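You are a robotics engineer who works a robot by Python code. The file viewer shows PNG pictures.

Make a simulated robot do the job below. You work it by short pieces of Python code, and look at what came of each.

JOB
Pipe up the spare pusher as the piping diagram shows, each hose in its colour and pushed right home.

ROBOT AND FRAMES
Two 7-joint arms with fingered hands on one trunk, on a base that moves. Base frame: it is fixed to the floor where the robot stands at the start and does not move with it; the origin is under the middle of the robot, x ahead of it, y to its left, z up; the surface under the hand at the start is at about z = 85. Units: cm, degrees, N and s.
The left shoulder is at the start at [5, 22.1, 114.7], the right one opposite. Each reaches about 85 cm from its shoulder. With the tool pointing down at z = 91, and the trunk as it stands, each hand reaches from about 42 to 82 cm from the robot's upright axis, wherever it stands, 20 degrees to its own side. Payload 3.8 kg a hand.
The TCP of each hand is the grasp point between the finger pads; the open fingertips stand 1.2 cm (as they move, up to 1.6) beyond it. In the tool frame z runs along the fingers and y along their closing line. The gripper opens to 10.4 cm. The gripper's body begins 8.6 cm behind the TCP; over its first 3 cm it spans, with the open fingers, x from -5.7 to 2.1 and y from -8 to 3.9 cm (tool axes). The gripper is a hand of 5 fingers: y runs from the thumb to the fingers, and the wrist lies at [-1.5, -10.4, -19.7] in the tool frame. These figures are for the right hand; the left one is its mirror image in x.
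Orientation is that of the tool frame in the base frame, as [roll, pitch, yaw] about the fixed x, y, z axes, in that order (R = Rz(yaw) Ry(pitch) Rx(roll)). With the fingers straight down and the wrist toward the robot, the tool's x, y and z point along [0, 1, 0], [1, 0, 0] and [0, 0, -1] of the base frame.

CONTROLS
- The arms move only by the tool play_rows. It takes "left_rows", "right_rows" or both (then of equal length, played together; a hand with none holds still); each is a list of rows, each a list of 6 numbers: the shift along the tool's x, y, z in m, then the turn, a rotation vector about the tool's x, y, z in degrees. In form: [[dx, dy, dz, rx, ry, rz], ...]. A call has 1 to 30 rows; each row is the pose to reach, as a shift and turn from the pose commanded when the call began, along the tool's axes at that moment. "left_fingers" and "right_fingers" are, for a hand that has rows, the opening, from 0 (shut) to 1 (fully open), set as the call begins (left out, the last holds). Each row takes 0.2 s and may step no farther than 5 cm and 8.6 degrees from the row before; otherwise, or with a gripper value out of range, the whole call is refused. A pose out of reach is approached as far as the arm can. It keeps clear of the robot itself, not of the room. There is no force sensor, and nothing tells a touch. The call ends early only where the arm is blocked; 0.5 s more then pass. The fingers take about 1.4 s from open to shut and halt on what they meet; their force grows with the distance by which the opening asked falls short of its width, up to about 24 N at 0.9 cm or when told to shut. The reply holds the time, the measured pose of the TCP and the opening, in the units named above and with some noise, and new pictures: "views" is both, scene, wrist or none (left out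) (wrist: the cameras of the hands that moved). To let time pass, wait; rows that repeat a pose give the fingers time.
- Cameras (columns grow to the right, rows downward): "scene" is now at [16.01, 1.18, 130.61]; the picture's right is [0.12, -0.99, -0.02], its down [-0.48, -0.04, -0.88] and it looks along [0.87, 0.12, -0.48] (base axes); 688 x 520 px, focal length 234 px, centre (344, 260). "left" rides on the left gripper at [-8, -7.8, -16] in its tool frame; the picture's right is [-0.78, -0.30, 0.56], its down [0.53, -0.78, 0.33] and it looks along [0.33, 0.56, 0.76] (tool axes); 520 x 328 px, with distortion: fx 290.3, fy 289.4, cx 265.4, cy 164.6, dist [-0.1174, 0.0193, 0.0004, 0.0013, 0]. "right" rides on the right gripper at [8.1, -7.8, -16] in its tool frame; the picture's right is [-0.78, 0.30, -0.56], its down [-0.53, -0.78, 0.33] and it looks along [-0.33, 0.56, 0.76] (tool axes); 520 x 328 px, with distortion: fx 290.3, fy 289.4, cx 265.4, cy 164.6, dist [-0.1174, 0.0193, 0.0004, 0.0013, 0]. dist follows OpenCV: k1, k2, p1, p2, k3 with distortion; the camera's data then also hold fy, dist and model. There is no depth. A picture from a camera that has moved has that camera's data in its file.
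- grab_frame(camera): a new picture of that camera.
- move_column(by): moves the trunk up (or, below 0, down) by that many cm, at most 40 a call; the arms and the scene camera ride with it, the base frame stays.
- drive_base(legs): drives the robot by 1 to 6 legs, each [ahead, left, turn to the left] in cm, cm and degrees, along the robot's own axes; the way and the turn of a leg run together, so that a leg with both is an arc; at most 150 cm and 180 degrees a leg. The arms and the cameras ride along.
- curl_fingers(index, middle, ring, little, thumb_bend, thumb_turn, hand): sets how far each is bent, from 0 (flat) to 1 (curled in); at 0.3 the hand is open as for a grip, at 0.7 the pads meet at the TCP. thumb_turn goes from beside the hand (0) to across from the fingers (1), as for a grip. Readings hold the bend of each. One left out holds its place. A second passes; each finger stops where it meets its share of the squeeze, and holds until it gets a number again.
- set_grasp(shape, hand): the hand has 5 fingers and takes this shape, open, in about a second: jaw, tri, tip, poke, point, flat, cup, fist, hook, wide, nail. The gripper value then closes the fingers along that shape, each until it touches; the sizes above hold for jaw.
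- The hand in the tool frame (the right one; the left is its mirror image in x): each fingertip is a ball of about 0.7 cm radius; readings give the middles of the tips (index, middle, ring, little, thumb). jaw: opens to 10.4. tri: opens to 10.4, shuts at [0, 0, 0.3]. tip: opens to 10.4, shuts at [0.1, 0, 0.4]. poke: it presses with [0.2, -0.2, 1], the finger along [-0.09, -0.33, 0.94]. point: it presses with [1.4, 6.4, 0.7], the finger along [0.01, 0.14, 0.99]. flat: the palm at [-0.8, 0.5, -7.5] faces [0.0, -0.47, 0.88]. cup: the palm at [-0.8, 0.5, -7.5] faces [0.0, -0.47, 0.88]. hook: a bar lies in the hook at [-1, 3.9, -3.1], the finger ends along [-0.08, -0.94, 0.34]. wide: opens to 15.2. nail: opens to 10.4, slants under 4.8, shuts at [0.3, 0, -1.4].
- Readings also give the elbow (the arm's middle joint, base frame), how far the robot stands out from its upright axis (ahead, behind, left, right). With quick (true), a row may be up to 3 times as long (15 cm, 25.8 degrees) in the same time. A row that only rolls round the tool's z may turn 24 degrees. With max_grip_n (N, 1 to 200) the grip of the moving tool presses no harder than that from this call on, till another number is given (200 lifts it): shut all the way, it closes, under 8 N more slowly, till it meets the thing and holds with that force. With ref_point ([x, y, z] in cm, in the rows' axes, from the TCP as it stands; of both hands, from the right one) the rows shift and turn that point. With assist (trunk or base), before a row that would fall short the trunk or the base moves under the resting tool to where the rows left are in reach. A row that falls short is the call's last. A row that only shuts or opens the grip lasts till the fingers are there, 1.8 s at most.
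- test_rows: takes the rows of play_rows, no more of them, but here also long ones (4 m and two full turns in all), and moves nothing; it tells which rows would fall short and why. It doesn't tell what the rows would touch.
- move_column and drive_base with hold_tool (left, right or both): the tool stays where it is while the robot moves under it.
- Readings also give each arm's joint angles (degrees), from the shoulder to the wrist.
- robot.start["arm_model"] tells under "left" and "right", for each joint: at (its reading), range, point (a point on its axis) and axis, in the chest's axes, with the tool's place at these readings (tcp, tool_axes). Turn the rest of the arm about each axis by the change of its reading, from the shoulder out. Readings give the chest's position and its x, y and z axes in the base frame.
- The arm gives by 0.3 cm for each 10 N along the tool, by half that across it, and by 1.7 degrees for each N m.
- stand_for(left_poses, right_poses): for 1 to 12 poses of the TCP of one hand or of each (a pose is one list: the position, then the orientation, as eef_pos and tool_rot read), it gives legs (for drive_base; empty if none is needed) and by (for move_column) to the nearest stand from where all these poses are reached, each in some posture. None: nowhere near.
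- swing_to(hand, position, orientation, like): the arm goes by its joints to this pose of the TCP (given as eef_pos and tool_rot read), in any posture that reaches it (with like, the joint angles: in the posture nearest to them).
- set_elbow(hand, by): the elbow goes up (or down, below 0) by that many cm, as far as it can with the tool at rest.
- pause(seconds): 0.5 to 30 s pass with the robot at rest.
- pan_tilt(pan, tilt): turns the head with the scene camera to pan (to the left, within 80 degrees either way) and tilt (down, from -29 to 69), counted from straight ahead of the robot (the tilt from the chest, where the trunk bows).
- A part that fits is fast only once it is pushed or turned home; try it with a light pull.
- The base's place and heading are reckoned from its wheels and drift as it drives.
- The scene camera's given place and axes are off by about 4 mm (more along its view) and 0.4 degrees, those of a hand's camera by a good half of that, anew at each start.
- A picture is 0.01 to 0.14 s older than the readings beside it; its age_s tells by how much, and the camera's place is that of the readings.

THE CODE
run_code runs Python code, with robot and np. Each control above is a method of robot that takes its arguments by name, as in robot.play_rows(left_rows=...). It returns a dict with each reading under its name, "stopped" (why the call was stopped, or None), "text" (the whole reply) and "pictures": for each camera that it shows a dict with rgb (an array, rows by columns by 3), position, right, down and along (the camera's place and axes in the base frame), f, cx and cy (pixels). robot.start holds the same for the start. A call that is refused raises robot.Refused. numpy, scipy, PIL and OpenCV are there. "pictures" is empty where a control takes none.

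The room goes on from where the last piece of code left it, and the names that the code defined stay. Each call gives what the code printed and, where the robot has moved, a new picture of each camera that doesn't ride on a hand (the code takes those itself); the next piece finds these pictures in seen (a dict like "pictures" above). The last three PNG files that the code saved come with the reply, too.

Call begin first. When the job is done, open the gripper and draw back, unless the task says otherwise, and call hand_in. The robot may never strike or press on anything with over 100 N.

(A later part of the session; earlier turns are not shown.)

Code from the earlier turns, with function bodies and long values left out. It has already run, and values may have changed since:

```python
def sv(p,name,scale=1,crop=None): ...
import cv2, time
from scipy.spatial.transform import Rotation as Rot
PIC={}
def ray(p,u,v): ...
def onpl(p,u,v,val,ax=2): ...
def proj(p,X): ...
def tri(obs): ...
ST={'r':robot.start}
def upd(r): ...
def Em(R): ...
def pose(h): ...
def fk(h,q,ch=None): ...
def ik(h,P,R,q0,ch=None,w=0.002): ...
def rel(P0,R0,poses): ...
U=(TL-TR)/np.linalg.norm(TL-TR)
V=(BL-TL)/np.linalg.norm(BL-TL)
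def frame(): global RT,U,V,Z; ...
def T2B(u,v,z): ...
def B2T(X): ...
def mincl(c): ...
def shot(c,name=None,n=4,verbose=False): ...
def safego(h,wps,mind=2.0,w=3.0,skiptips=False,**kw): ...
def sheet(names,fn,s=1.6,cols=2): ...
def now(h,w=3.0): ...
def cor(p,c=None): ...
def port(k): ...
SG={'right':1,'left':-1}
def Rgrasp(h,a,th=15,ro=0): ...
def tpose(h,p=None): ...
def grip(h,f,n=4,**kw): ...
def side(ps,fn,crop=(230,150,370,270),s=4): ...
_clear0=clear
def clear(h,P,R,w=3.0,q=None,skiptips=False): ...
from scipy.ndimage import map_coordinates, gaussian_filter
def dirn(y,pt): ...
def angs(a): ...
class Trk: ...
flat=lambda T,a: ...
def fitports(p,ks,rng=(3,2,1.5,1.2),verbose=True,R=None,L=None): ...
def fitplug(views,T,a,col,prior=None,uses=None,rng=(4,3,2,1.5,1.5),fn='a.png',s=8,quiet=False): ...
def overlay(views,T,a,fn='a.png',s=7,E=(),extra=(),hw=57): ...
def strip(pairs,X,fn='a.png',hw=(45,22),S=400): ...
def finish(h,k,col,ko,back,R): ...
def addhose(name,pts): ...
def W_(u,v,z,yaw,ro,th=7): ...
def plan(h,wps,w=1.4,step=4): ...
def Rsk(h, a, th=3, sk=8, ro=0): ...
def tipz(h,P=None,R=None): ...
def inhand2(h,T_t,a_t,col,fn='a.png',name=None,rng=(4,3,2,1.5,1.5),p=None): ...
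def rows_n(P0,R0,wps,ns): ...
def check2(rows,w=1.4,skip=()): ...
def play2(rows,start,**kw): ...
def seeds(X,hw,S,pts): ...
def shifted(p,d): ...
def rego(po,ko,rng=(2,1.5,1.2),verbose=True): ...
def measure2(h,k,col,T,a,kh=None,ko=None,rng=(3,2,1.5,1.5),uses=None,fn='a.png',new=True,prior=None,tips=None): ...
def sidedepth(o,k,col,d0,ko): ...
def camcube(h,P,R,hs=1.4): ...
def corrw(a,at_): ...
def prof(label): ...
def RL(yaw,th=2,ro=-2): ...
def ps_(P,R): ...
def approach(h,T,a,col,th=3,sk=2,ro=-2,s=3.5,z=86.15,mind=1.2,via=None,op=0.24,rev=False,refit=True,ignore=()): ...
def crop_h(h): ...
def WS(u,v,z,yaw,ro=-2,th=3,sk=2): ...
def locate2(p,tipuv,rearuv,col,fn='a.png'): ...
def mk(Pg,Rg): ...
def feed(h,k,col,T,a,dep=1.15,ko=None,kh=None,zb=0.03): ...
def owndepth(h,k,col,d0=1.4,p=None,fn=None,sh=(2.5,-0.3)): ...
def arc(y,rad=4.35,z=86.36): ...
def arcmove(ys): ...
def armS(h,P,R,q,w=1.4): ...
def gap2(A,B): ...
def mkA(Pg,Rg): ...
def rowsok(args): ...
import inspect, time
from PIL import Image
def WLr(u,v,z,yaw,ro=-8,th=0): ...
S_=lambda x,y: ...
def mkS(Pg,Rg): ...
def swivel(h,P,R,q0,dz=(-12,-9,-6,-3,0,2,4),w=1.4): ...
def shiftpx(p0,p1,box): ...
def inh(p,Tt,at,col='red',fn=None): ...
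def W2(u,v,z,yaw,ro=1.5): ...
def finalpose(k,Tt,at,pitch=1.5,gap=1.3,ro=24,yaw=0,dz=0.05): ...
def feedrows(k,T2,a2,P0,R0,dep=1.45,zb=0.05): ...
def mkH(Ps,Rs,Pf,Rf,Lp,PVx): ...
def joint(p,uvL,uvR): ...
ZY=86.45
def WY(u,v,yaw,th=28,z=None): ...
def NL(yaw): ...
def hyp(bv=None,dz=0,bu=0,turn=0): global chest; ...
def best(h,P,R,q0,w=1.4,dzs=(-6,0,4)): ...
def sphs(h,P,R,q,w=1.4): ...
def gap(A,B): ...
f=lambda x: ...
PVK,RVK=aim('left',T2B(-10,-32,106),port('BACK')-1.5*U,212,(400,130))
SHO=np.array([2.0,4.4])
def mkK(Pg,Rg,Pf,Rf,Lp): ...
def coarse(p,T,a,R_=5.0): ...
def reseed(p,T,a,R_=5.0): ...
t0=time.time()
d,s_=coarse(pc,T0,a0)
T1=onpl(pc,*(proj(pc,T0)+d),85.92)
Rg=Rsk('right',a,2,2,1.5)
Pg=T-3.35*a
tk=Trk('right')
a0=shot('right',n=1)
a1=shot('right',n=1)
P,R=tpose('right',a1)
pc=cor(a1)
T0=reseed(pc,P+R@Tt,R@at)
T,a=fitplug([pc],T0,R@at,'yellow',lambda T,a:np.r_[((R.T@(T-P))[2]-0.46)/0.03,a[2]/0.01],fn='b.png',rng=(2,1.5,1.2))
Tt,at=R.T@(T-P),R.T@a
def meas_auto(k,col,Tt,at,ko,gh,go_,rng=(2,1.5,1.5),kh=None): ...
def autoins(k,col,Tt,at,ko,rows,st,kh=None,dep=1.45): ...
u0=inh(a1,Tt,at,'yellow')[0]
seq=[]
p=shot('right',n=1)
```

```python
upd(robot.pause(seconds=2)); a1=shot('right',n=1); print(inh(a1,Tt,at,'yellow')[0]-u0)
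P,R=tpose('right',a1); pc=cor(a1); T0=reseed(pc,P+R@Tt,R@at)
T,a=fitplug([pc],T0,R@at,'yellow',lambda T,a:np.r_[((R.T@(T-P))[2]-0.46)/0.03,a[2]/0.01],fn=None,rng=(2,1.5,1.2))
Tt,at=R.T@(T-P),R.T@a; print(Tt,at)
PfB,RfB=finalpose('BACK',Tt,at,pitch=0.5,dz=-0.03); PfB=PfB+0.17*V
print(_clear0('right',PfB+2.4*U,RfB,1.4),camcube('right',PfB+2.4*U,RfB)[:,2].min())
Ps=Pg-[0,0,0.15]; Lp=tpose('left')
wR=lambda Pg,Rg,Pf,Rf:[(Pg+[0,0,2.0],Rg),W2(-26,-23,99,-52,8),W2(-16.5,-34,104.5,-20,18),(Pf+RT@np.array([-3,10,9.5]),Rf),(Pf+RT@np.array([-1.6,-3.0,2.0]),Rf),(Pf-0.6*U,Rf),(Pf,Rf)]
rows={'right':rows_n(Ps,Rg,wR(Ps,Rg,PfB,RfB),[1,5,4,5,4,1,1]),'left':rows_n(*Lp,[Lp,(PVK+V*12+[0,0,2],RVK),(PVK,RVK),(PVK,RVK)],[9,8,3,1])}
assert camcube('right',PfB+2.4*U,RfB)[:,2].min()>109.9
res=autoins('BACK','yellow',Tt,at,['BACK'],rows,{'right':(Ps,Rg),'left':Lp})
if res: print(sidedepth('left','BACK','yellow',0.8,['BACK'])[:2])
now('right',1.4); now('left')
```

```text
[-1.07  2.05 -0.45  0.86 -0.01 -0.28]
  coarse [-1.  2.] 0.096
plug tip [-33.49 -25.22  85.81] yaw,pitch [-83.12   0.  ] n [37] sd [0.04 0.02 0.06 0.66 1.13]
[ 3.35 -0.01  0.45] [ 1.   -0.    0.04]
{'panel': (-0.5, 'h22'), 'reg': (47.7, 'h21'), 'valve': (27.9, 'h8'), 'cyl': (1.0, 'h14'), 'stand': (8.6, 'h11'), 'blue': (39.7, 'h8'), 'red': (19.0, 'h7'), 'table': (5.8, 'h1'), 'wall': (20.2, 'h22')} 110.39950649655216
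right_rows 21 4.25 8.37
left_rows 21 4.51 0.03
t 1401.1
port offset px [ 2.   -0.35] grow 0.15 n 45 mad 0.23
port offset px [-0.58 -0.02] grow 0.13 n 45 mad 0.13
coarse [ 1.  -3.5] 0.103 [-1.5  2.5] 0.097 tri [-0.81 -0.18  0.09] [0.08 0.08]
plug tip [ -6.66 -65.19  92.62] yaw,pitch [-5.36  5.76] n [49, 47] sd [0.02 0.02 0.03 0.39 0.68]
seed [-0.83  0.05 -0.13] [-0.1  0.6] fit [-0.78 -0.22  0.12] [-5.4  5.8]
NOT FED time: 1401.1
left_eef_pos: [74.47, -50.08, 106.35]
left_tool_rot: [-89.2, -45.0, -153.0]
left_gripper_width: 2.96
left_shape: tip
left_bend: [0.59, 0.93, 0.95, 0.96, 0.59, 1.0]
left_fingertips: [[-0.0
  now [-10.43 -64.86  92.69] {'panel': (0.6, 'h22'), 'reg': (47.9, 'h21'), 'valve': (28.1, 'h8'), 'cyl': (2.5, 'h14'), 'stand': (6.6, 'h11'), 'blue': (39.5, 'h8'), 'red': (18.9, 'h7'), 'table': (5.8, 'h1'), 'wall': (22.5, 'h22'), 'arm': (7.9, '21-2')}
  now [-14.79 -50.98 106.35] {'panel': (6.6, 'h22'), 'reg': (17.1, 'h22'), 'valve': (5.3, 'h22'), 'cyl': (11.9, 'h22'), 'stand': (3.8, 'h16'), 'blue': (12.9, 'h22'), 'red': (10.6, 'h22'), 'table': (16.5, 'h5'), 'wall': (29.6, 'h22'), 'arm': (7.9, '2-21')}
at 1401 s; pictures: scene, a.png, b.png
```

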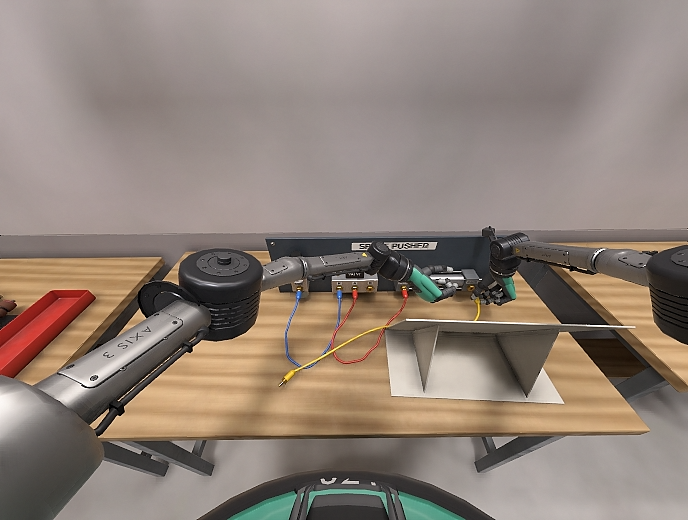

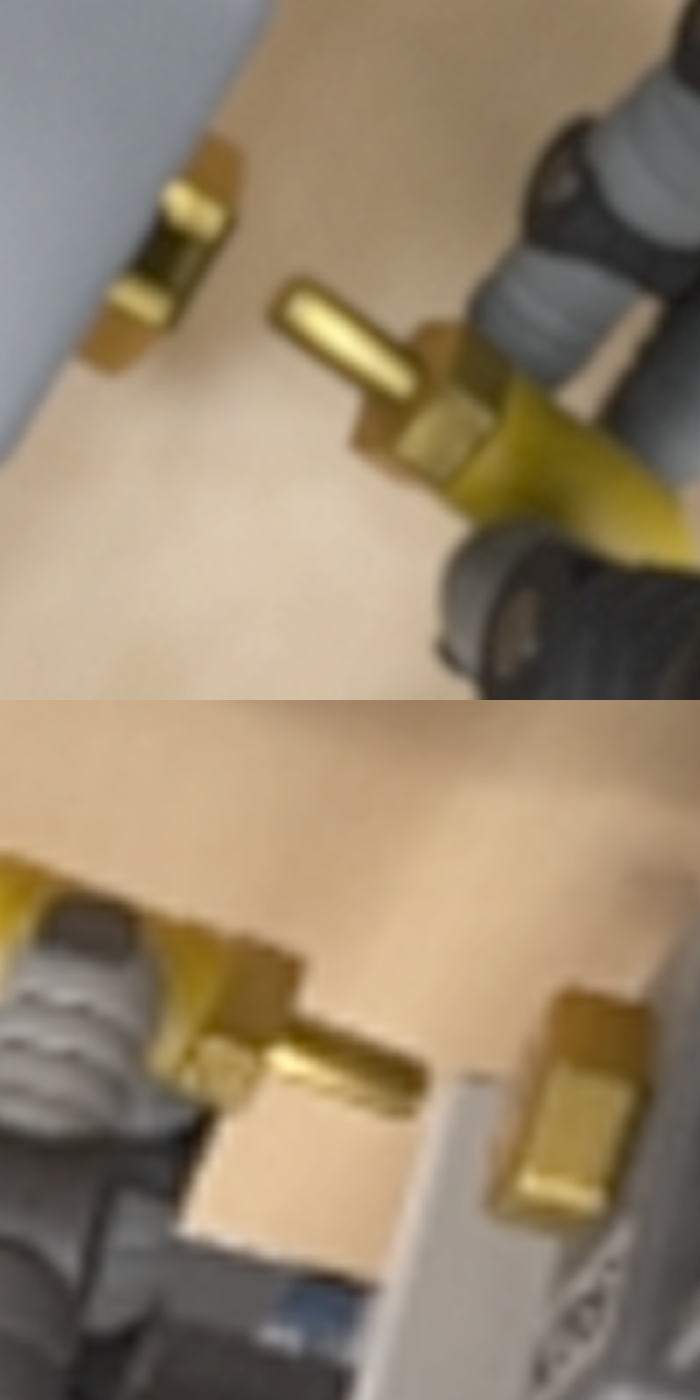

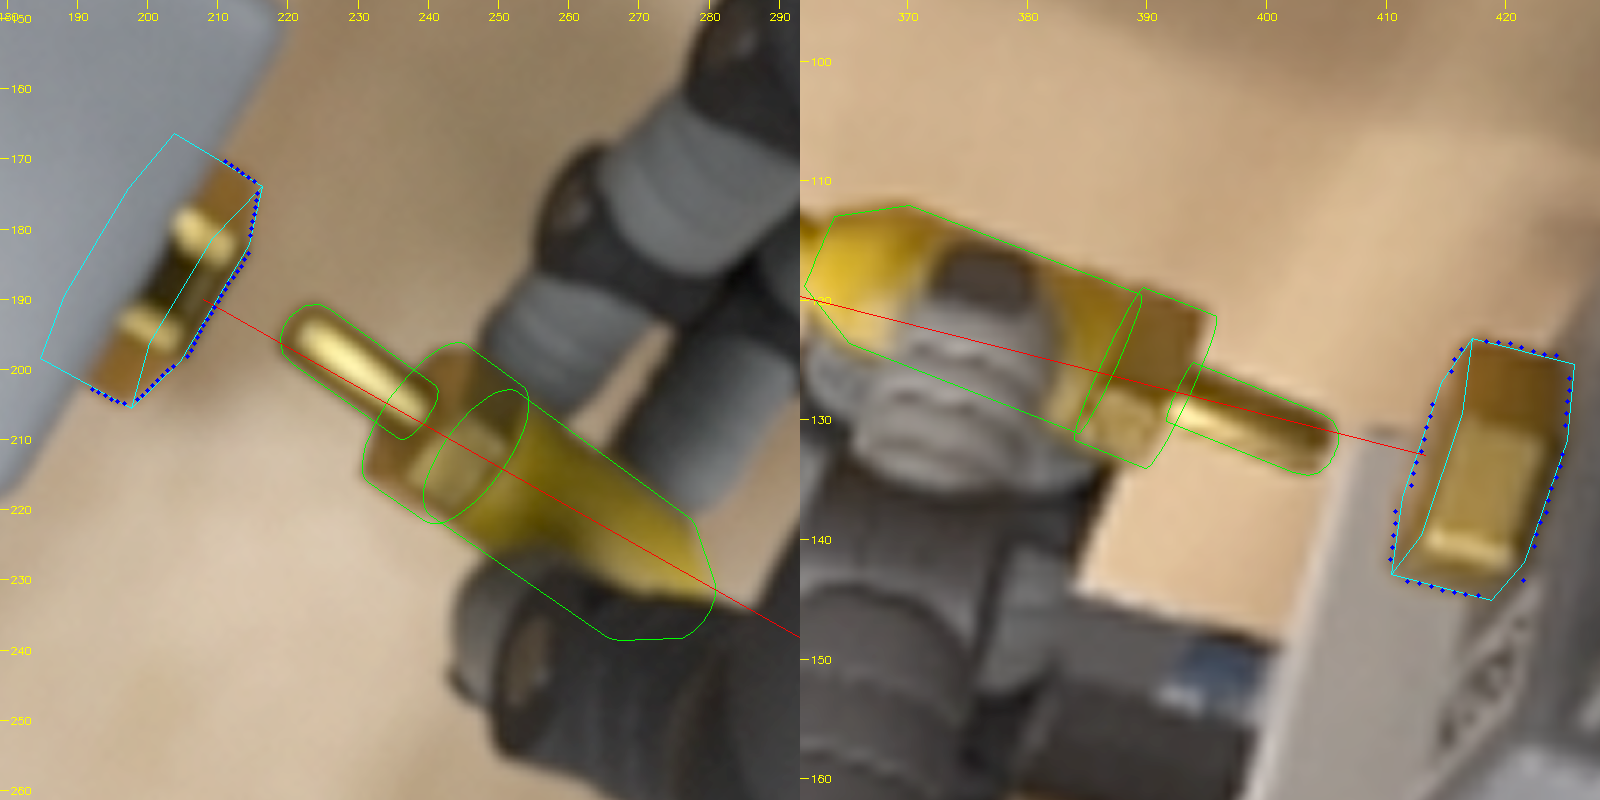

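```python
SHO=np.array([4.0,4.05]); SH=np.array([-3.6,-0.3])
P,R=tpose('right',PIC['gh']); Tw=T2B(-6.66,-65.19,92.62); aw=dirn(-5.4,5.8)
gh=shot('right','gh',1); go_=shot('left','go',1)
qh=fitports(shifted(cor(gh),SHO),['BACK'],rng=(3,2,1.5,1.2)); qo=rego(go_,['BACK'],rng=(2.5,1.5,1.2))
T,a=fitplug([qh,qo],Tw,aw,'yellow',rng=(2,1.5),fn=None); print(RT.T@(T-port('BACK')))
if np.linalg.norm(T-Tw)<0.25 and a@aw>np.cos(np.radians(4)):
    P,R=tpose('right',gh)
    src=inspect.getsource(feedrows).replace('np.clip(pt,-0.5,2.0)','np.clip(pt,-0.5,2.8)'); exec(src)
    fr=feedrows('BACK',T,a,P,R,1.4,zb=0.03); print(camcube('right',*fr[-1])[:,2].min())
    assert camcube('right',*fr[-1])[:,2].min()>109.4
    r=upd(robot.play_rows(right_rows=rel(P,R,fr))); print(r['stopped'],r['right_gripper_width'],r['time'])
    g2=shot('right','gh2',1); o2=shot('left','go2',1); strip([(g2,o2)],port('BACK')-1.5*U,'a.png',hw=(50,30),S=700)
    print(sidedepth('left','BACK','yellow',0.8,['BACK'])[:2]); now('right',1.4)
else: overlay([qh,qo],T,a,'b.png')
```

```text
port offset px [ 0.04 -0.59] grow 0.14 n 45 mad 0.22
port offset px [ 0.06 -0.11] grow 0.12 n 46 mad 0.14
plug tip [ -6.66 -65.21  92.61] yaw,pitch [-5.58  5.65] n [50, 47] sd [0.02 0.01 0.03 0.39 0.69]
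[-0.78 -0.24  0.11]
110.02167858957328
None 0.01 1404.5
(np.float64(0.8041778508851484), np.float64(1.921616615739516))
  now [ -8.32 -65.12  92.86] {'panel': (-0.8, 'h22'), 'reg': (48.0, 'h21'), 'valve': (28.1, 'h8'), 'cyl': (0.8, 'h14'), 'stand': (8.2, 'fa3'), 'blue': (39.9, 'h8'), 'red': (19.2, 'h7'), 'table': (6.0, 'h0'), 'wall': (19.6, 'h22'), 'arm': (8.8, '21-2')}
at 1405 s; pictures: scene, a.png
```

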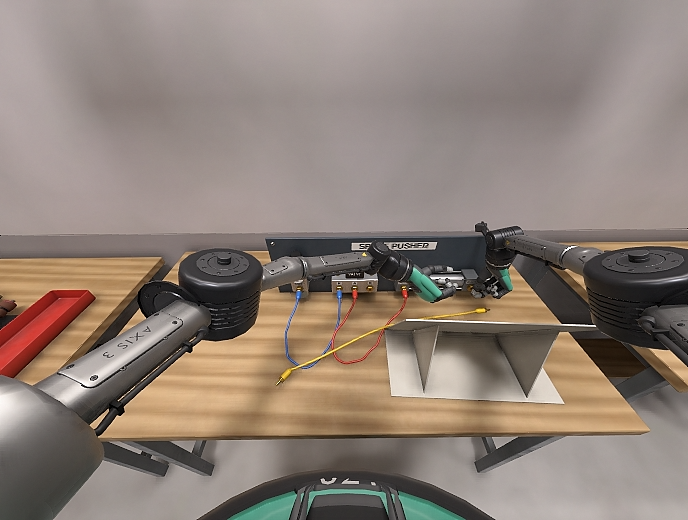

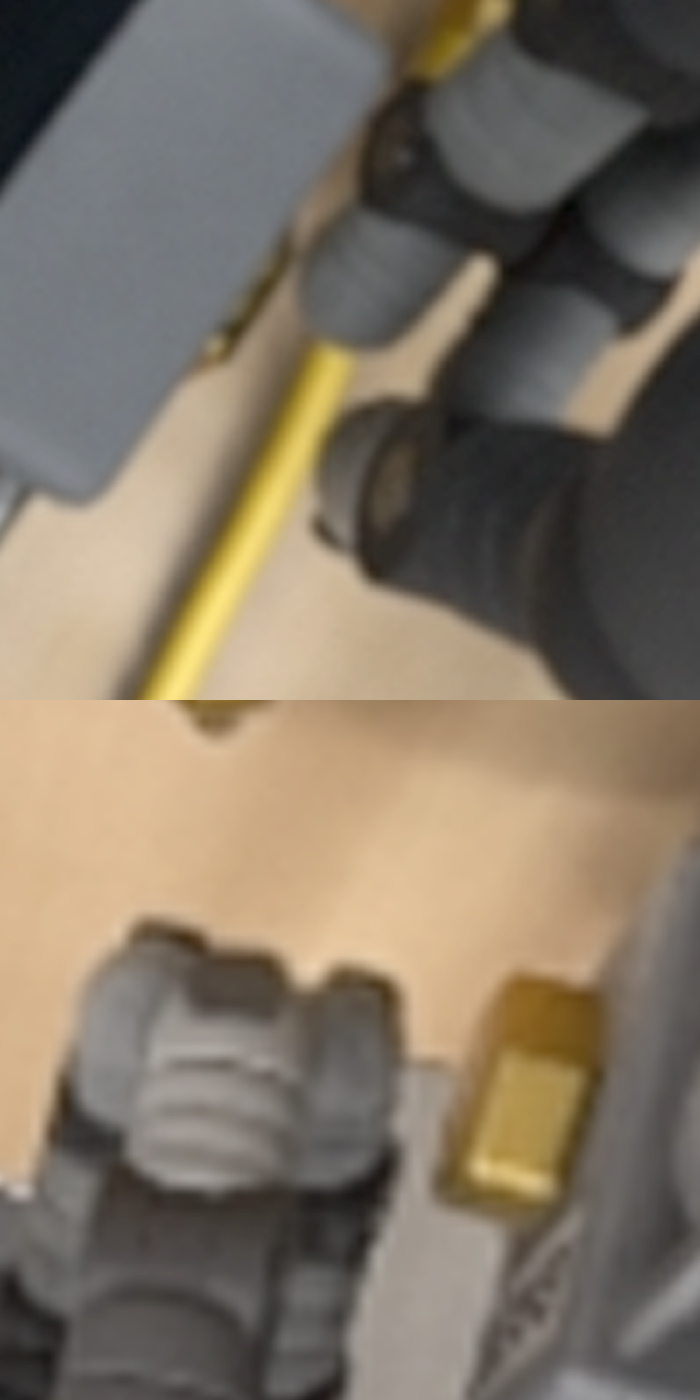

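```python
P,R=tpose('right')
r=safego('right',[(P-3*U+[0,0,0.5],R),(P-5*U+[0,0,10],R)],mind=-1,w=0.5,step=2); assert r
pr=shot('right',n=1); pl=shot('left',n=1)
r=safego('left',[(PVK+V*12+[0,0,2],RVK),(PVK+V*30+[0,0,4]-3*U,RVK)],3); assert r
pl2=shot('left','l',2)
r=safego('left',[(PVK+V*50+[0,0,5]-4*U,RVK)],3); assert r
s=shot('scene','sc',3); sv(s,'b.png',5,(250,260,530,420))
Image.fromarray(np.vstack([np.hstack([pr['rgb'],pl['rgb']]),np.hstack([pl2['rgb'],shot('left',n=1)['rgb']])])).resize((1664,1050),Image.LANCZOS).save('a.png')
```

```text
path: worst clearance ('panel', 0.7, 'h22', 0) ik err 0.05 q end [  99.55   52.38 -121.76   69.77  -89.06   72.2   -76.89]
right pos [77.4, -63.82, 102.61] rot [-156.1, 0.3, 9.5] w 0.01 q [100.2, 52.5, -122.8, 70.3, -88.7, 71.6, -76.6] elb [45.57, -69.45, 136.29] t 1406.8
path: worst clearance ('reg', 4.3, 'h22', 6) ik err 0.01 q end [  82.25   49.23 -104.94   90.34  -20.46   48.33  -45.63]
left pos [68.7, -20.45, 110.09] rot [-88.6, -45.3, -153.5] w 2.96 q [78.0, 49.0, -99.7, 89.2, -24.3, 49.7, -43.8] elb [39.17, 16.37, 129.49] t 1409.7
path: worst clearance ('panel', 9.5, 'h22', 0) ik err 0.0 q end [ 78.5   67.8  -98.9   80.95 -22.31  74.48 -54.32]
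left pos [65.33, -0.77, 111.55] rot [-89.5, -45.2, -152.8] w 2.96 q [79.1, 67.5, -99.8, 80.8, -22.2, 74.3, -54.4] elb [31.34, 21.32, 131.4] t 1411.7
at 1412 s; pictures: scene, b.png, a.png
```

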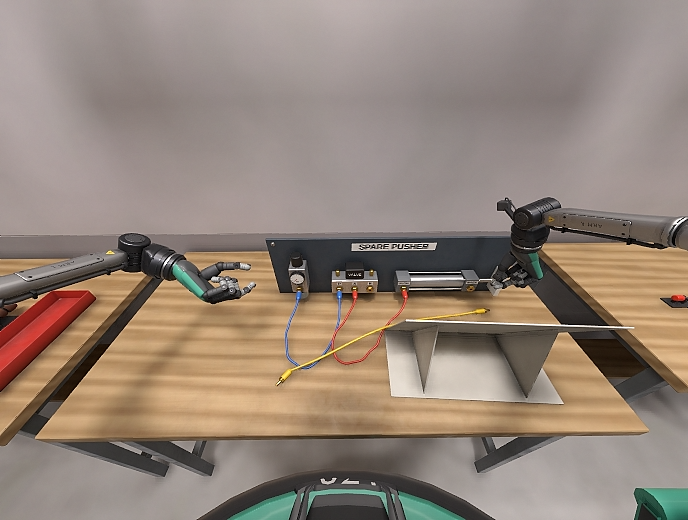

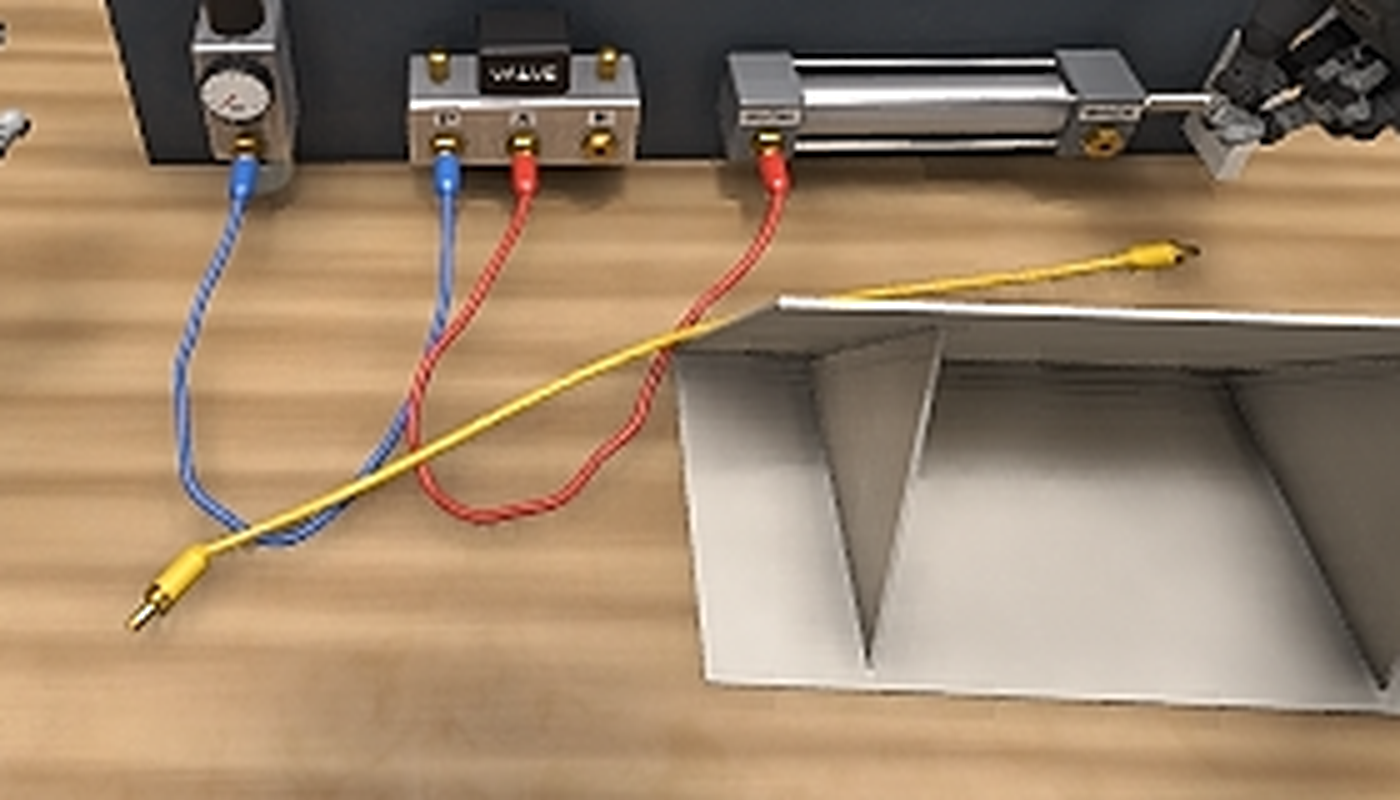

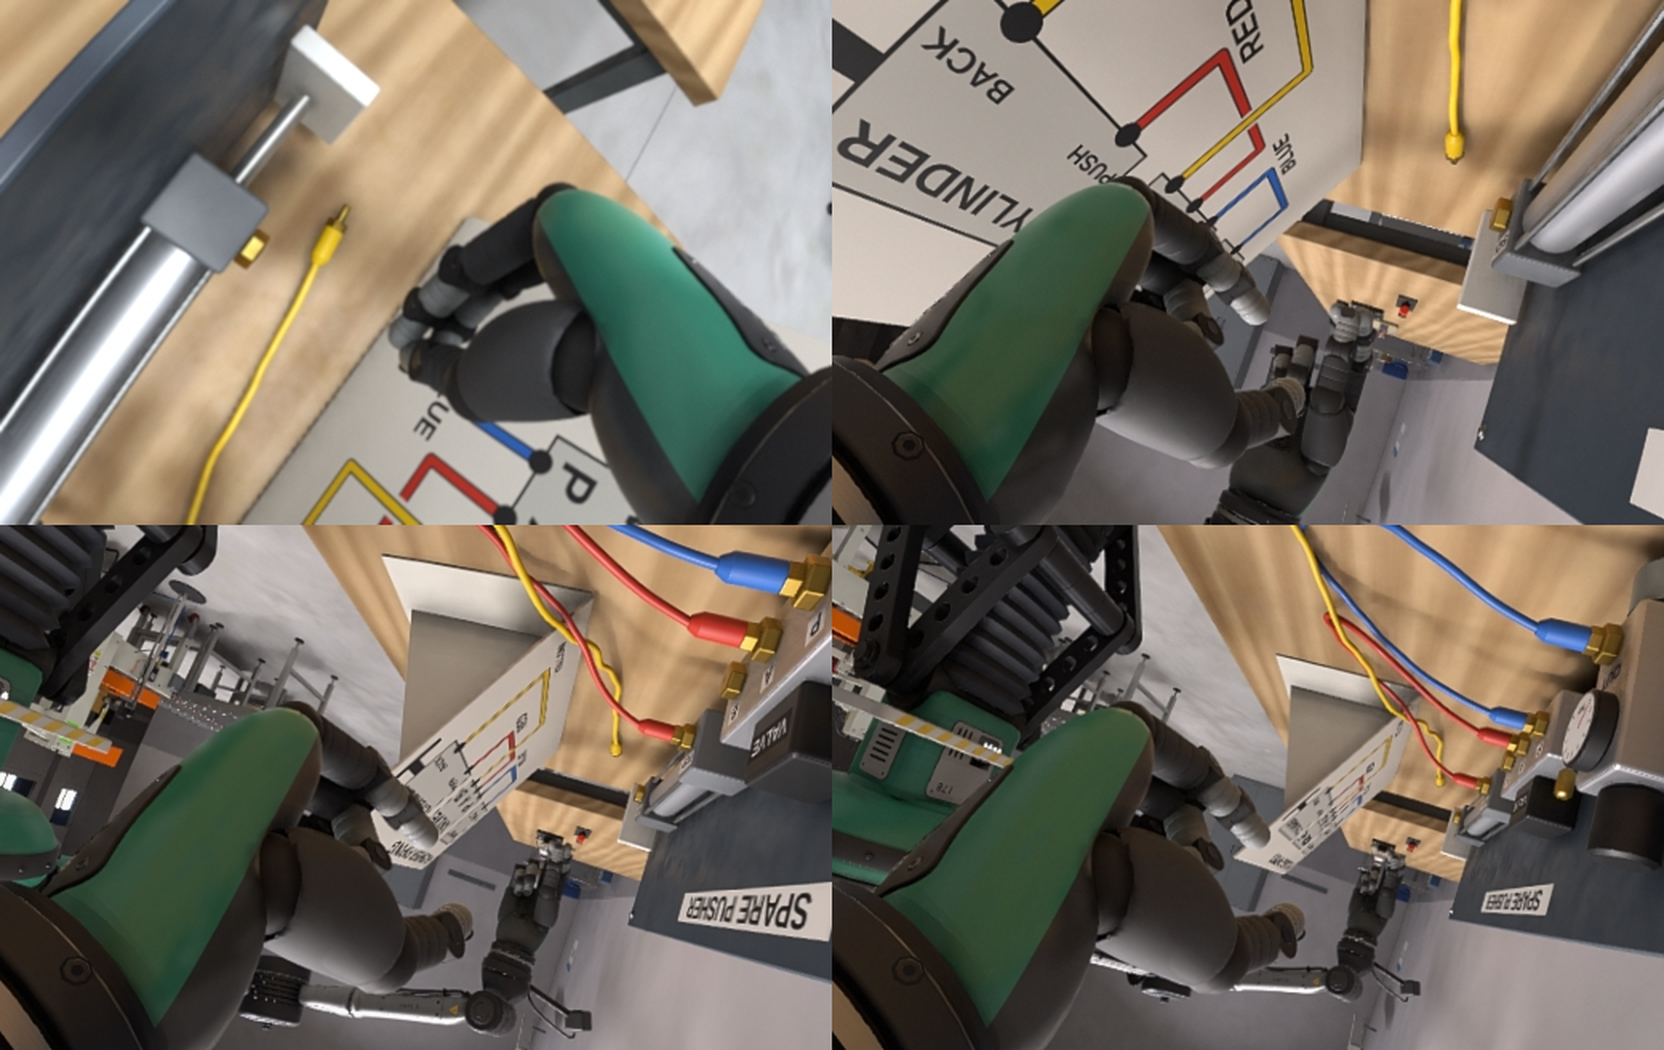

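```python
import inspect
ps=cor(dict(shot('scene',n=2),cam='scene')); sv(ps,'a.png',2)
pl=shot('left','l0',n=1); pr=shot('right','r0',n=1); sheet(['l0','r0'],'b.png')
print(PVK,B2T(PVK),Em(RVK),ZY)
```

```text
[ 74.72 -50.05 106.37] [-14.54 -50.98 106.37] [ -89.08  -45.23 -152.98] 86.45
at 1412 s; pictures: a.png, b.png
```

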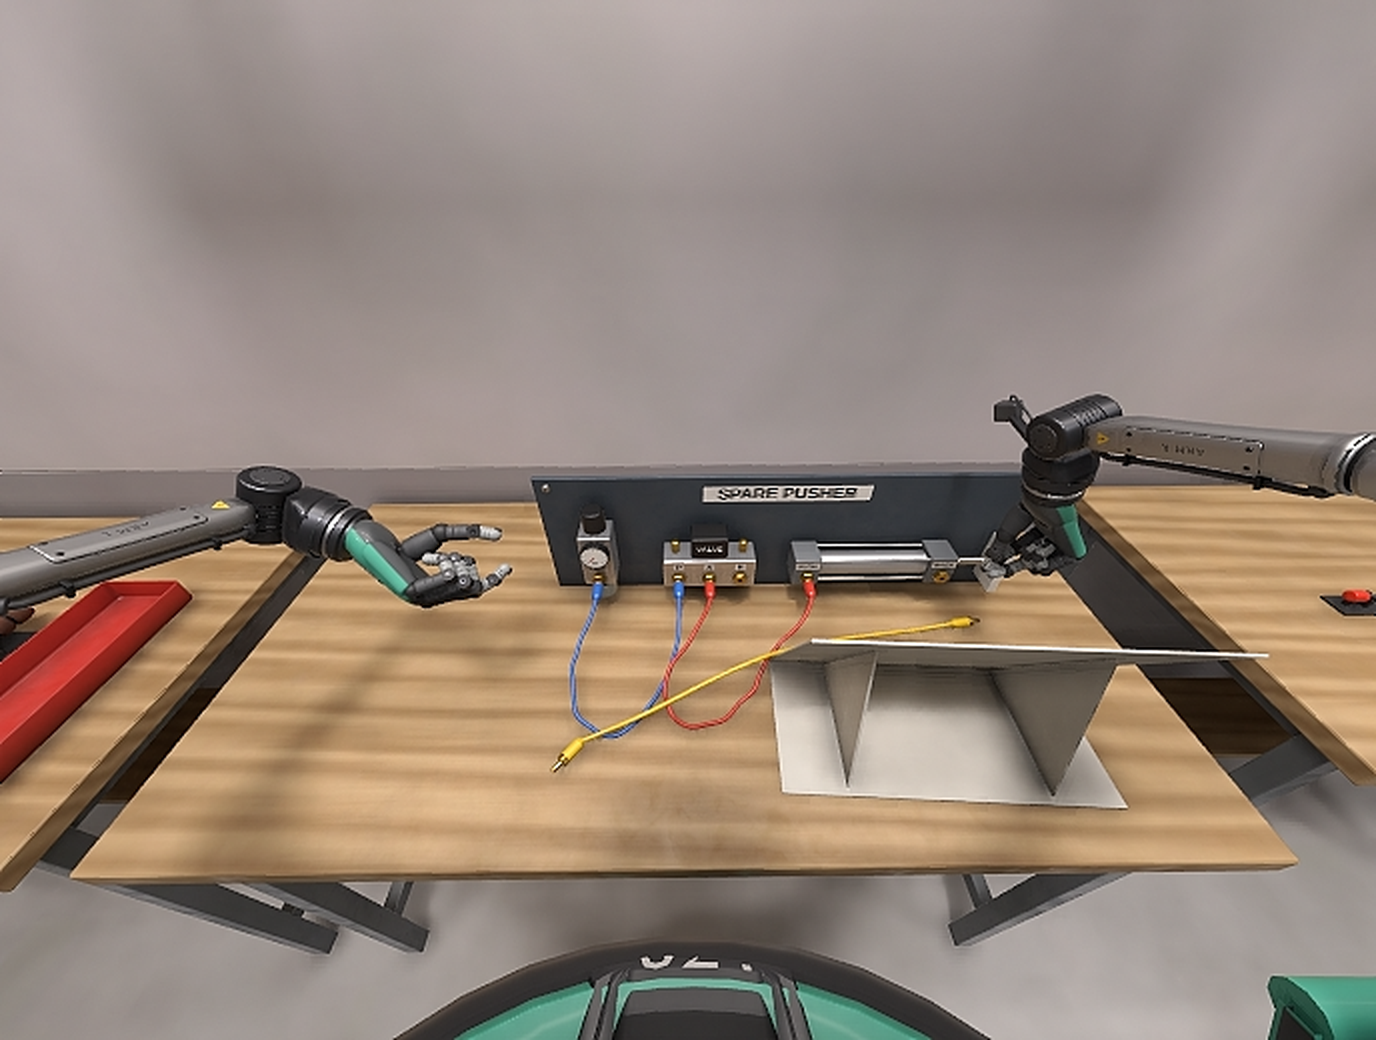

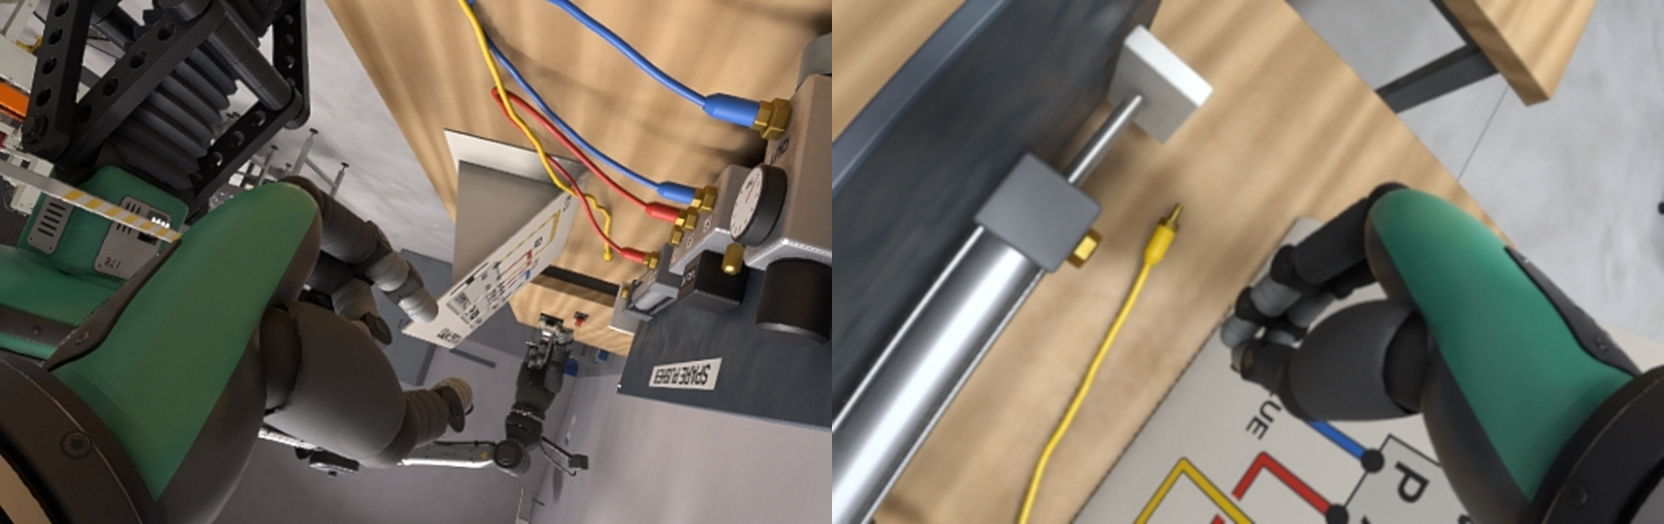

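```python
print(SG)
for uv in [(556/2,769/2),(583/2,741/2),(978/2,620/2),(950/2,625/2)]: print(B2T(onpl(ps,*uv,85.92)))
sv(ps,'a.png',8,(255,335,355,395))
for yaw in (150,135,120):
    print(yaw); plan('left',[WY(-27,0,yaw,28,104),WY(-31,-7.5,yaw,28,95)],step=8)
```

```text
{'right': 1, 'left': -1}
[-32.41  -5.89  85.92]
[-28.9   -8.83  85.92]
[-10.17 -71.64  85.92]
[-11.08 -66.54  85.92]
150
[-19.  -1. 111.] [  83.   69. -101.   86.  -34.   72.  -54.] [-51.  25. 132.] 0.0 {}
[-20.  -1. 110.] [  87.   71. -102.   93.  -47.   69.  -53.] [-51.  26. 133.] 0.0 {}
[-21.  -1. 109.] [  90.   73. -103.  100.  -61.   67.  -50.] [-52.  26. 134.] 0.0 {}
[-22.  -1. 108.] [  92.   74. -104.  108.  -75.   66.  -46.] [-53.  26. 134.] 0.0 {}
[-23.  -0. 107.] [  94.   75. -105.  116.  -91.   66.  -42.] [-53.  26. 134.] 0.0 {}
[-24.  -0. 107.] [  94.   76. -107.  124. -107.   68.  -37.] [-54.  27. 134.] 0.0 {}
[-25.  -0. 106.] [  93.   75. -110.  131. -123.   72.  -32.] [-53.  26. 134.] 0.0 {}
[-26.  -0. 105.] [  91.   74. -113.  137. -141.   78.  -28.] [-53.  26. 134.] 0.0 {}
[-27.  -0. 104.] [  88.   71. -119.  140. -158.   85.  -26.] [-52.  26. 133.] 0.0 {}
[-29.  -4. 100.] [  82.   58. -123.  137. -163.   90.  -14.] [-47.  22. 131.] 0.0 {}
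[-31.  -8.  95.] [  80.   44. -129.  131. -163.   93.   -2.] [-42.  17. 129.] 0.0 {}
135
[-19.  -1. 111.] [  83.   69. -101.   85.  -34.   72.  -57.] [-51.  25. 132.] 0.0 {}
[-20.  -1. 110.] [  86.   71. -101.   91.  -46.   70.  -58.] [-51.  26. 133.] 0.0 {}
[-21.  -1. 109.] [  89.   73. -102.   99.  -59.   67.  -58.] [-52.  26. 134.] 0.0 {}
[-22.  -1. 108.] [  91.   75. -103.  107.  -73.   64.  -57.] [-53.  26. 134.] 0.0 {}
[-23.  -0. 107.] [  92.   77. -104.  115.  -88.   63.  -54.] [-54.  27. 134.] 0.0 {}
[-24.  -0. 107.] [  92.   79. -105.  123. -104.   62.  -51.] [-55.  27. 134.] 0.0 {}
[-25.  -0. 106.] [  90.   80. -108.  131. -122.   63.  -48.] [-56.  27. 134.] 0.0 {}
[-26.  -0. 105.] [  88.   81. -111.  137. -142.   65.  -45.] [-56.  27. 133.] 0.0 {}
[-27.  -0. 104.] [  83.   81. -115.  141. -163.   69.  -43.] [-56.  27. 133.] 0.0 {}
[-29.  -4. 100.] [ 106.   56. -146.  138. -163.   73.  -17.] [-46.  22. 137.] 0.6 {}
[-31.  -8.  95.] [  97.   38. -146.  133. -163.   79.   -1.] [-40.  15. 135.] 0.8 {}
120
[-19.  -1. 111.] [  82.   68. -100.   84.  -32.   73.  -59.] [-50.  25. 132.] 0.0 {}
[-20.  -1. 110.] [  84.   70. -101.   88.  -42.   71.  -63.] [-51.  25. 133.] 0.0 {}
[-21.  -1. 109.] [  86.   72. -101.   94.  -52.   68.  -66.] [-52.  26. 133.] 0.0 {}
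[-22.  -1. 109.] [  88.   74. -102.  101.  -63.   65.  -68.] [-53.  26. 134.] 0.0 {}
[-23.  -1. 108.] [  89.   76. -102.  108.  -76.   61.  -68.] [-54.  27. 134.] 0.0 {}
[-24.  -0. 107.] [  90.   79. -103.  116.  -89.   58.  -68.] [-55.  27. 134.] 0.0 {}
[-24.  -0. 106.] [  89.   82. -105.  123. -104.   56.  -67.] [-56.  27. 134.] 0.0 {}
[-25.  -0. 106.] [  88.   84. -106.  129. -121.   54.  -65.] [-58.  28. 134.] 0.0 {}
[-26.  -0. 105.] [  85.   86. -109.  135. -139.   52.  -63.] [-59.  28. 133.] 0.0 {}
[-27.  -0. 104.] [  82.   88. -112.  139. -160.   51.  -60.] [-60.  28. 133.] 0.0 {}
[-29.  -4. 100.] [  49.   80.  -84.  137. -163.   57.  -59.] [-57.  27. 129.] 1.1 {}
[-31.  -8.  95.] [ 102.   46. -146.  133. -163.   65.  -21.] [-42.  19. 137.] 2.1 {}
at 1412 s; pictures: a.png
```

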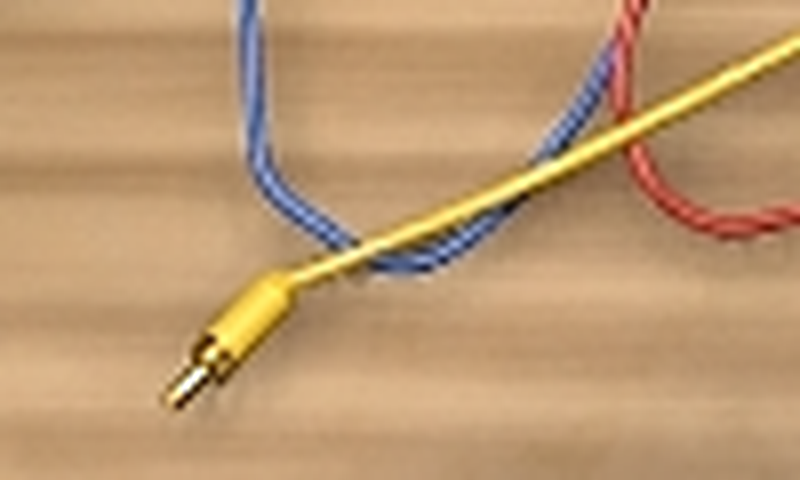

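```python
print([ (j['range']) for j in robot.start['arm_model']['left']['joints']] if 'joints' in robot.start['arm_model']['left'] else robot.start['arm_model']['left'].keys())
q0=np.array(ST['r']['left_joint angles'])
seeds_=[q0,np.array([60,40,-90,110,-60,0,0.]),np.array([40,30,-60,110,-120,40,0.]),np.array([80,44,-129,131,-150,90,0.]),np.array([60,40,-90,110,40,-40,0.])]
def tryik(h,P,R,seeds_):
    out=[]
    for s in seeds_:
        q,e,ea=ik(h,P,R,s,w=0.01)
        if e+ea<0.3: out.append((q.round(0).tolist(),B2T(fk(h,q)[2][3]).round(0).tolist(),mincl({k:v for k,v in clear(h,P,R,1.4,q,True).items() if k not in('table','blue','red')})))
    return out
for nm,sg in (('rev',-1),('nat',1)):
  for th in (28,10,-10):
    for (u,v,yaw) in [(-29.9,-8,140),(-38,40,100)]:
        R=Rgrasp('left',sg*dirn(yaw,0),th,1.5); print(nm,th,u,v,yaw); 
        for o in tryik('left',T2B(u,v,86.4),R,seeds_)[:3]: print('    ',o)
```

```text
dict_keys(['at', 'range', 'point', 'axis', 'slides', 'tcp', 'tool_axes'])
rev 28 -29.9 -8 140
     ([8.0, 47.0, -62.0, 116.0, -18.0, -75.0, 135.0], [-60.0, 19.0, 113.0], ('stand', 19.5, 'h22'))
rev 28 -38 40 100
     ([56.0, 72.0, -146.0, 40.0, -128.0, -59.0, -90.0], [-56.0, 26.0, 127.0], ('panel', 52.9, 'h3'))
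     ([46.0, 75.0, -127.0, 40.0, -140.0, -57.0, -87.0], [-58.0, 27.0, 127.0], ('panel', 52.9, 'h3'))
     ([17.0, 77.0, -79.0, 41.0, -163.0, -54.0, -80.0], [-60.0, 27.0, 126.0], ('panel', 52.9, 'h3'))
rev 10 -29.9 -8 140
     ([76.0, 34.0, -130.0, 113.0, -152.0, 82.0, -20.0], [-40.0, 13.0, 127.0], ('stand', 15.0, 'h22'))
     ([90.0, 21.0, -146.0, 113.0, -142.0, 73.0, -6.0], [-36.0, 7.0, 132.0], ('stand', 15.0, 'h22'))
     ([56.0, 43.0, -107.0, 113.0, -163.0, 88.0, -35.0], [-45.0, 16.0, 121.0], ('stand', 15.0, 'h22'))
rev 10 -38 40 100
     ([59.0, 90.0, -121.0, 68.0, -156.0, -25.0, -97.0], [-62.0, 28.0, 132.0], ('panel', 52.0, 'h5'))
     ([44.0, 90.0, -106.0, 68.0, -157.0, -25.0, -96.0], [-62.0, 28.0, 132.0], ('panel', 52.0, 'h5'))
     ([19.0, 90.0, -81.0, 68.0, -157.0, -25.0, -96.0], [-62.0, 28.0, 132.0], ('panel', 52.0, 'h5'))
rev -10 -29.9 -8 140
     ([84.0, 19.0, -135.0, 102.0, -123.0, 81.0, -34.0], [-36.0, 6.0, 130.0], ('stand', 11.0, 'h22'))
     ([93.0, 10.0, -146.0, 102.0, -114.0, 71.0, -28.0], [-35.0, 2.0, 133.0], ('stand', 11.0, 'h22'))
     ([62.0, 32.0, -108.0, 102.0, -143.0, 97.0, -48.0], [-41.0, 12.0, 121.0], ('stand', 11.0, 'h22'))
rev -10 -38 40 100
     ([89.0, 98.0, -142.0, 85.0, -163.0, 5.0, -111.0], [-66.0, 28.0, 132.0], ('reg', 47.9, 'h22'))
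nat 28 -29.9 -8 140
     ([78.0, 13.0, -139.0, 52.0, -30.0, 77.0, 75.0], [-36.0, 4.0, 126.0], ('reg', 4.1, 'h21'))
     ([71.0, 20.0, -119.0, 53.0, -49.0, 82.0, 82.0], [-38.0, 6.0, 124.0], ('reg', 4.1, 'h21'))
     ([45.0, 19.0, -61.0, 52.0, -99.0, 103.0, 88.0], [-43.0, 6.0, 115.0], ('reg', 4.1, 'h21'))
nat 28 -38 40 100
     ([76.0, 54.0, -142.0, 50.0, -73.0, 75.0, 16.0], [-46.0, 21.0, 128.0], ('panel', 35.1, 'h21'))
     ([69.0, 58.0, -127.0, 50.0, -84.0, 80.0, 17.0], [-48.0, 22.0, 127.0], ('panel', 35.1, 'h21'))
     ([38.0, 60.0, -67.0, 50.0, -118.0, 94.0, 14.0], [-52.0, 23.0, 122.0], ('panel', 35.1, 'h21'))
nat 10 -29.9 -8 140
     ([89.0, 22.0, -146.0, 74.0, -23.0, 54.0, 62.0], [-36.0, 8.0, 132.0], ('reg', 9.3, 'h21'))
     ([77.0, 33.0, -121.0, 75.0, -50.0, 62.0, 76.0], [-39.0, 13.0, 127.0], ('reg', 9.3, 'h21'))
     ([40.0, 34.0, -62.0, 75.0, -93.0, 89.0, 84.0], [-46.0, 13.0, 116.0], ('reg', 9.3, 'h21'))
nat 10 -38 40 100
     ([72.0, 57.0, -136.0, 42.0, -62.0, 78.0, -8.0], [-48.0, 22.0, 127.0], ('panel', 40.2, 'h21'))
     ([65.0, 61.0, -117.0, 42.0, -75.0, 82.0, -6.0], [-49.0, 23.0, 126.0], ('panel', 40.2, 'h21'))
     ([38.0, 60.0, -61.0, 42.0, -108.0, 94.0, -6.0], [-52.0, 23.0, 122.0], ('panel', 40.2, 'h21'))
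nat -10 -29.9 -8 140
     ([92.0, 35.0, -146.0, 89.0, -21.0, 36.0, 44.0], [-39.0, 14.0, 133.0], ('reg', 15.6, 'h21'))
     ([75.0, 47.0, -119.0, 89.0, -53.0, 46.0, 63.0], [-43.0, 18.0, 128.0], ('reg', 15.6, 'h21'))
     ([32.0, 46.0, -59.0, 89.0, -89.0, 71.0, 73.0], [-51.0, 18.0, 117.0], ('reg', 15.6, 'h21'))
nat -10 -38 40 100
at 1412 s; pictures: none, as the robot has not moved
```

```python
def LN(u,v,z,yaw,th=2,ro=1.5): return (T2B(u,v,z),Rsk('left',dirn(yaw,0),th,2,ro))
print(robot.start['arm_model']['left']['range'])
P0,R0=pose('left'); print(np.degrees(Rot.from_matrix(R0.T@LN(-30,-8,95,140)[1]).magnitude()))
plan('left',[LN(-29,0,106,140),LN(-30,-7.5,95,140),LN(-30,-8,86.3,140),LN(-35,5,88,115),LN(-38,40,88,105)],step=8)
```

```text
[[-66.0, 170.0], [-23.0, 147.0], [-147.0, 147.0], [2.0, 144.0], [-164.0, 164.0], [-115.0, 115.0], [-172.0, 172.0]]
111.75416084978106
[-20.  -1. 111.] [  83.   72. -102.   90.  -28.   69.  -37.] [-52.  26. 133.] 0.0 {}
[-21.  -1. 110.] [  87.   75. -104.   97.  -36.   66.  -18.] [-53.  26. 133.] 0.0 {}
[-22.  -1. 109.] [  91.   76. -106.  101.  -43.   65.    2.] [-54.  27. 134.] 0.0 {}
[-24.  -1. 109.] [  94.   75. -107.  104.  -49.   66.   20.] [-53.  26. 134.] 0.0 {}
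[-25.  -0. 108.] [  96.   73. -109.  105.  -52.   69.   37.] [-52.  26. 135.] 0.0 {}
[-26.  -0. 107.] [  98.   69. -111.  105.  -54.   72.   53.] [-51.  25. 135.] 0.0 {}
[-28.  -0. 107.] [  99.   65. -113.  102.  -54.   76.   66.] [-49.  24. 136.] 0.0 {}
[-29.   0. 106.] [  99.   61. -115.   99.  -52.   79.   78.] [-47.  23. 136.] 0.0 {}
[-30.  -4. 101.] [  93.   54. -117.   98.  -54.   70.   78.] [-44.  21. 134.] 0.0 {}
[-30.  -8.  95.] [  86.   47. -117.   94.  -55.   63.   79.] [-42.  18. 132.] 0.0 {}
[-30.  -8.  91.] [  81.   43. -118.   88.  -55.   60.   75.] [-41.  17. 129.] 0.0 {'blue': (3.5, 'h2'), 'table': (4.2, 'h1')}
[-30.  -8.  86.] [  75.   39. -118.   81.  -54.   58.   71.] [-41.  15. 127.] 0.0 {'blue': (1.5, 'h7'), 'table': (-0.1, 'h1')}
[-33.  -2.  87.] [  78.   47. -120.   86.  -59.   65.   60.] [-43.  18. 128.] 0.0 {'table': (0.7, 'h1')}
[-35.   5.  88.] [  81.   54. -124.   90.  -65.   71.   48.] [-45.  21. 130.] 0.0 {'table': (1.6, 'h1')}
[-36.  12.  88.] [  81.   60. -125.   87.  -66.   74.   38.] [-48.  23. 130.] 0.0 {'table': (1.6, 'h1')}
[-36.  19.  88.] [  81.   65. -126.   81.  -67.   77.   27.] [-50.  24. 131.] 0.0 {'table': (1.6, 'h1')}
[-37.  26.  88.] [  80.   67. -127.   72.  -68.   80.   15.] [-51.  25. 131.] 0.0 {'table': (1.6, 'h1')}
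[-37.  33.  88.] [  77.   66. -127.   58.  -66.   82.    2.] [-50.  25. 130.] 0.0 {'table': (1.6, 'h1')}
[-38.  40.  88.] [  68.   60. -125.   36.  -61.   85.  -16.] [-49.  23. 127.] 0.0 {'table': (1.6, 'h1')}
at 1412 s; pictures: none, as the robot has not moved
```

```python
upd(robot.set_grasp(shape='tri',hand='left'))
r=safego('left',[LN(-29,0,106,140),LN(-30,-7.5,94.5,140)],fingers=0.24); assert r
upd(robot.pause(seconds=0.5)); p=shot('left','g',1); sv(p,'a.png',3)
print(proj(cor(p),T2B(-32.4,-5.9,85.92)),proj(cor(p),T2B(-28.9,-8.8,85.92)))
```

```text
path: worst clearance ('blue', 6.8, 'h2', 18) ik err 0.01 q end [  85.69   46.27 -117.81   93.06  -54.68   62.36   78.26]
left pos [54.59, -8.45, 94.37] rot [-178.8, 2.0, -35.6] w 2.53 q [83.8, 46.3, -116.6, 92.2, -55.4, 62.5, 77.9] elb [40.14, 15.87, 131.54] t 1418.0
[344.92 218.48] [302.04 243.2 ]
at 1419 s; pictures: scene, a.png
```

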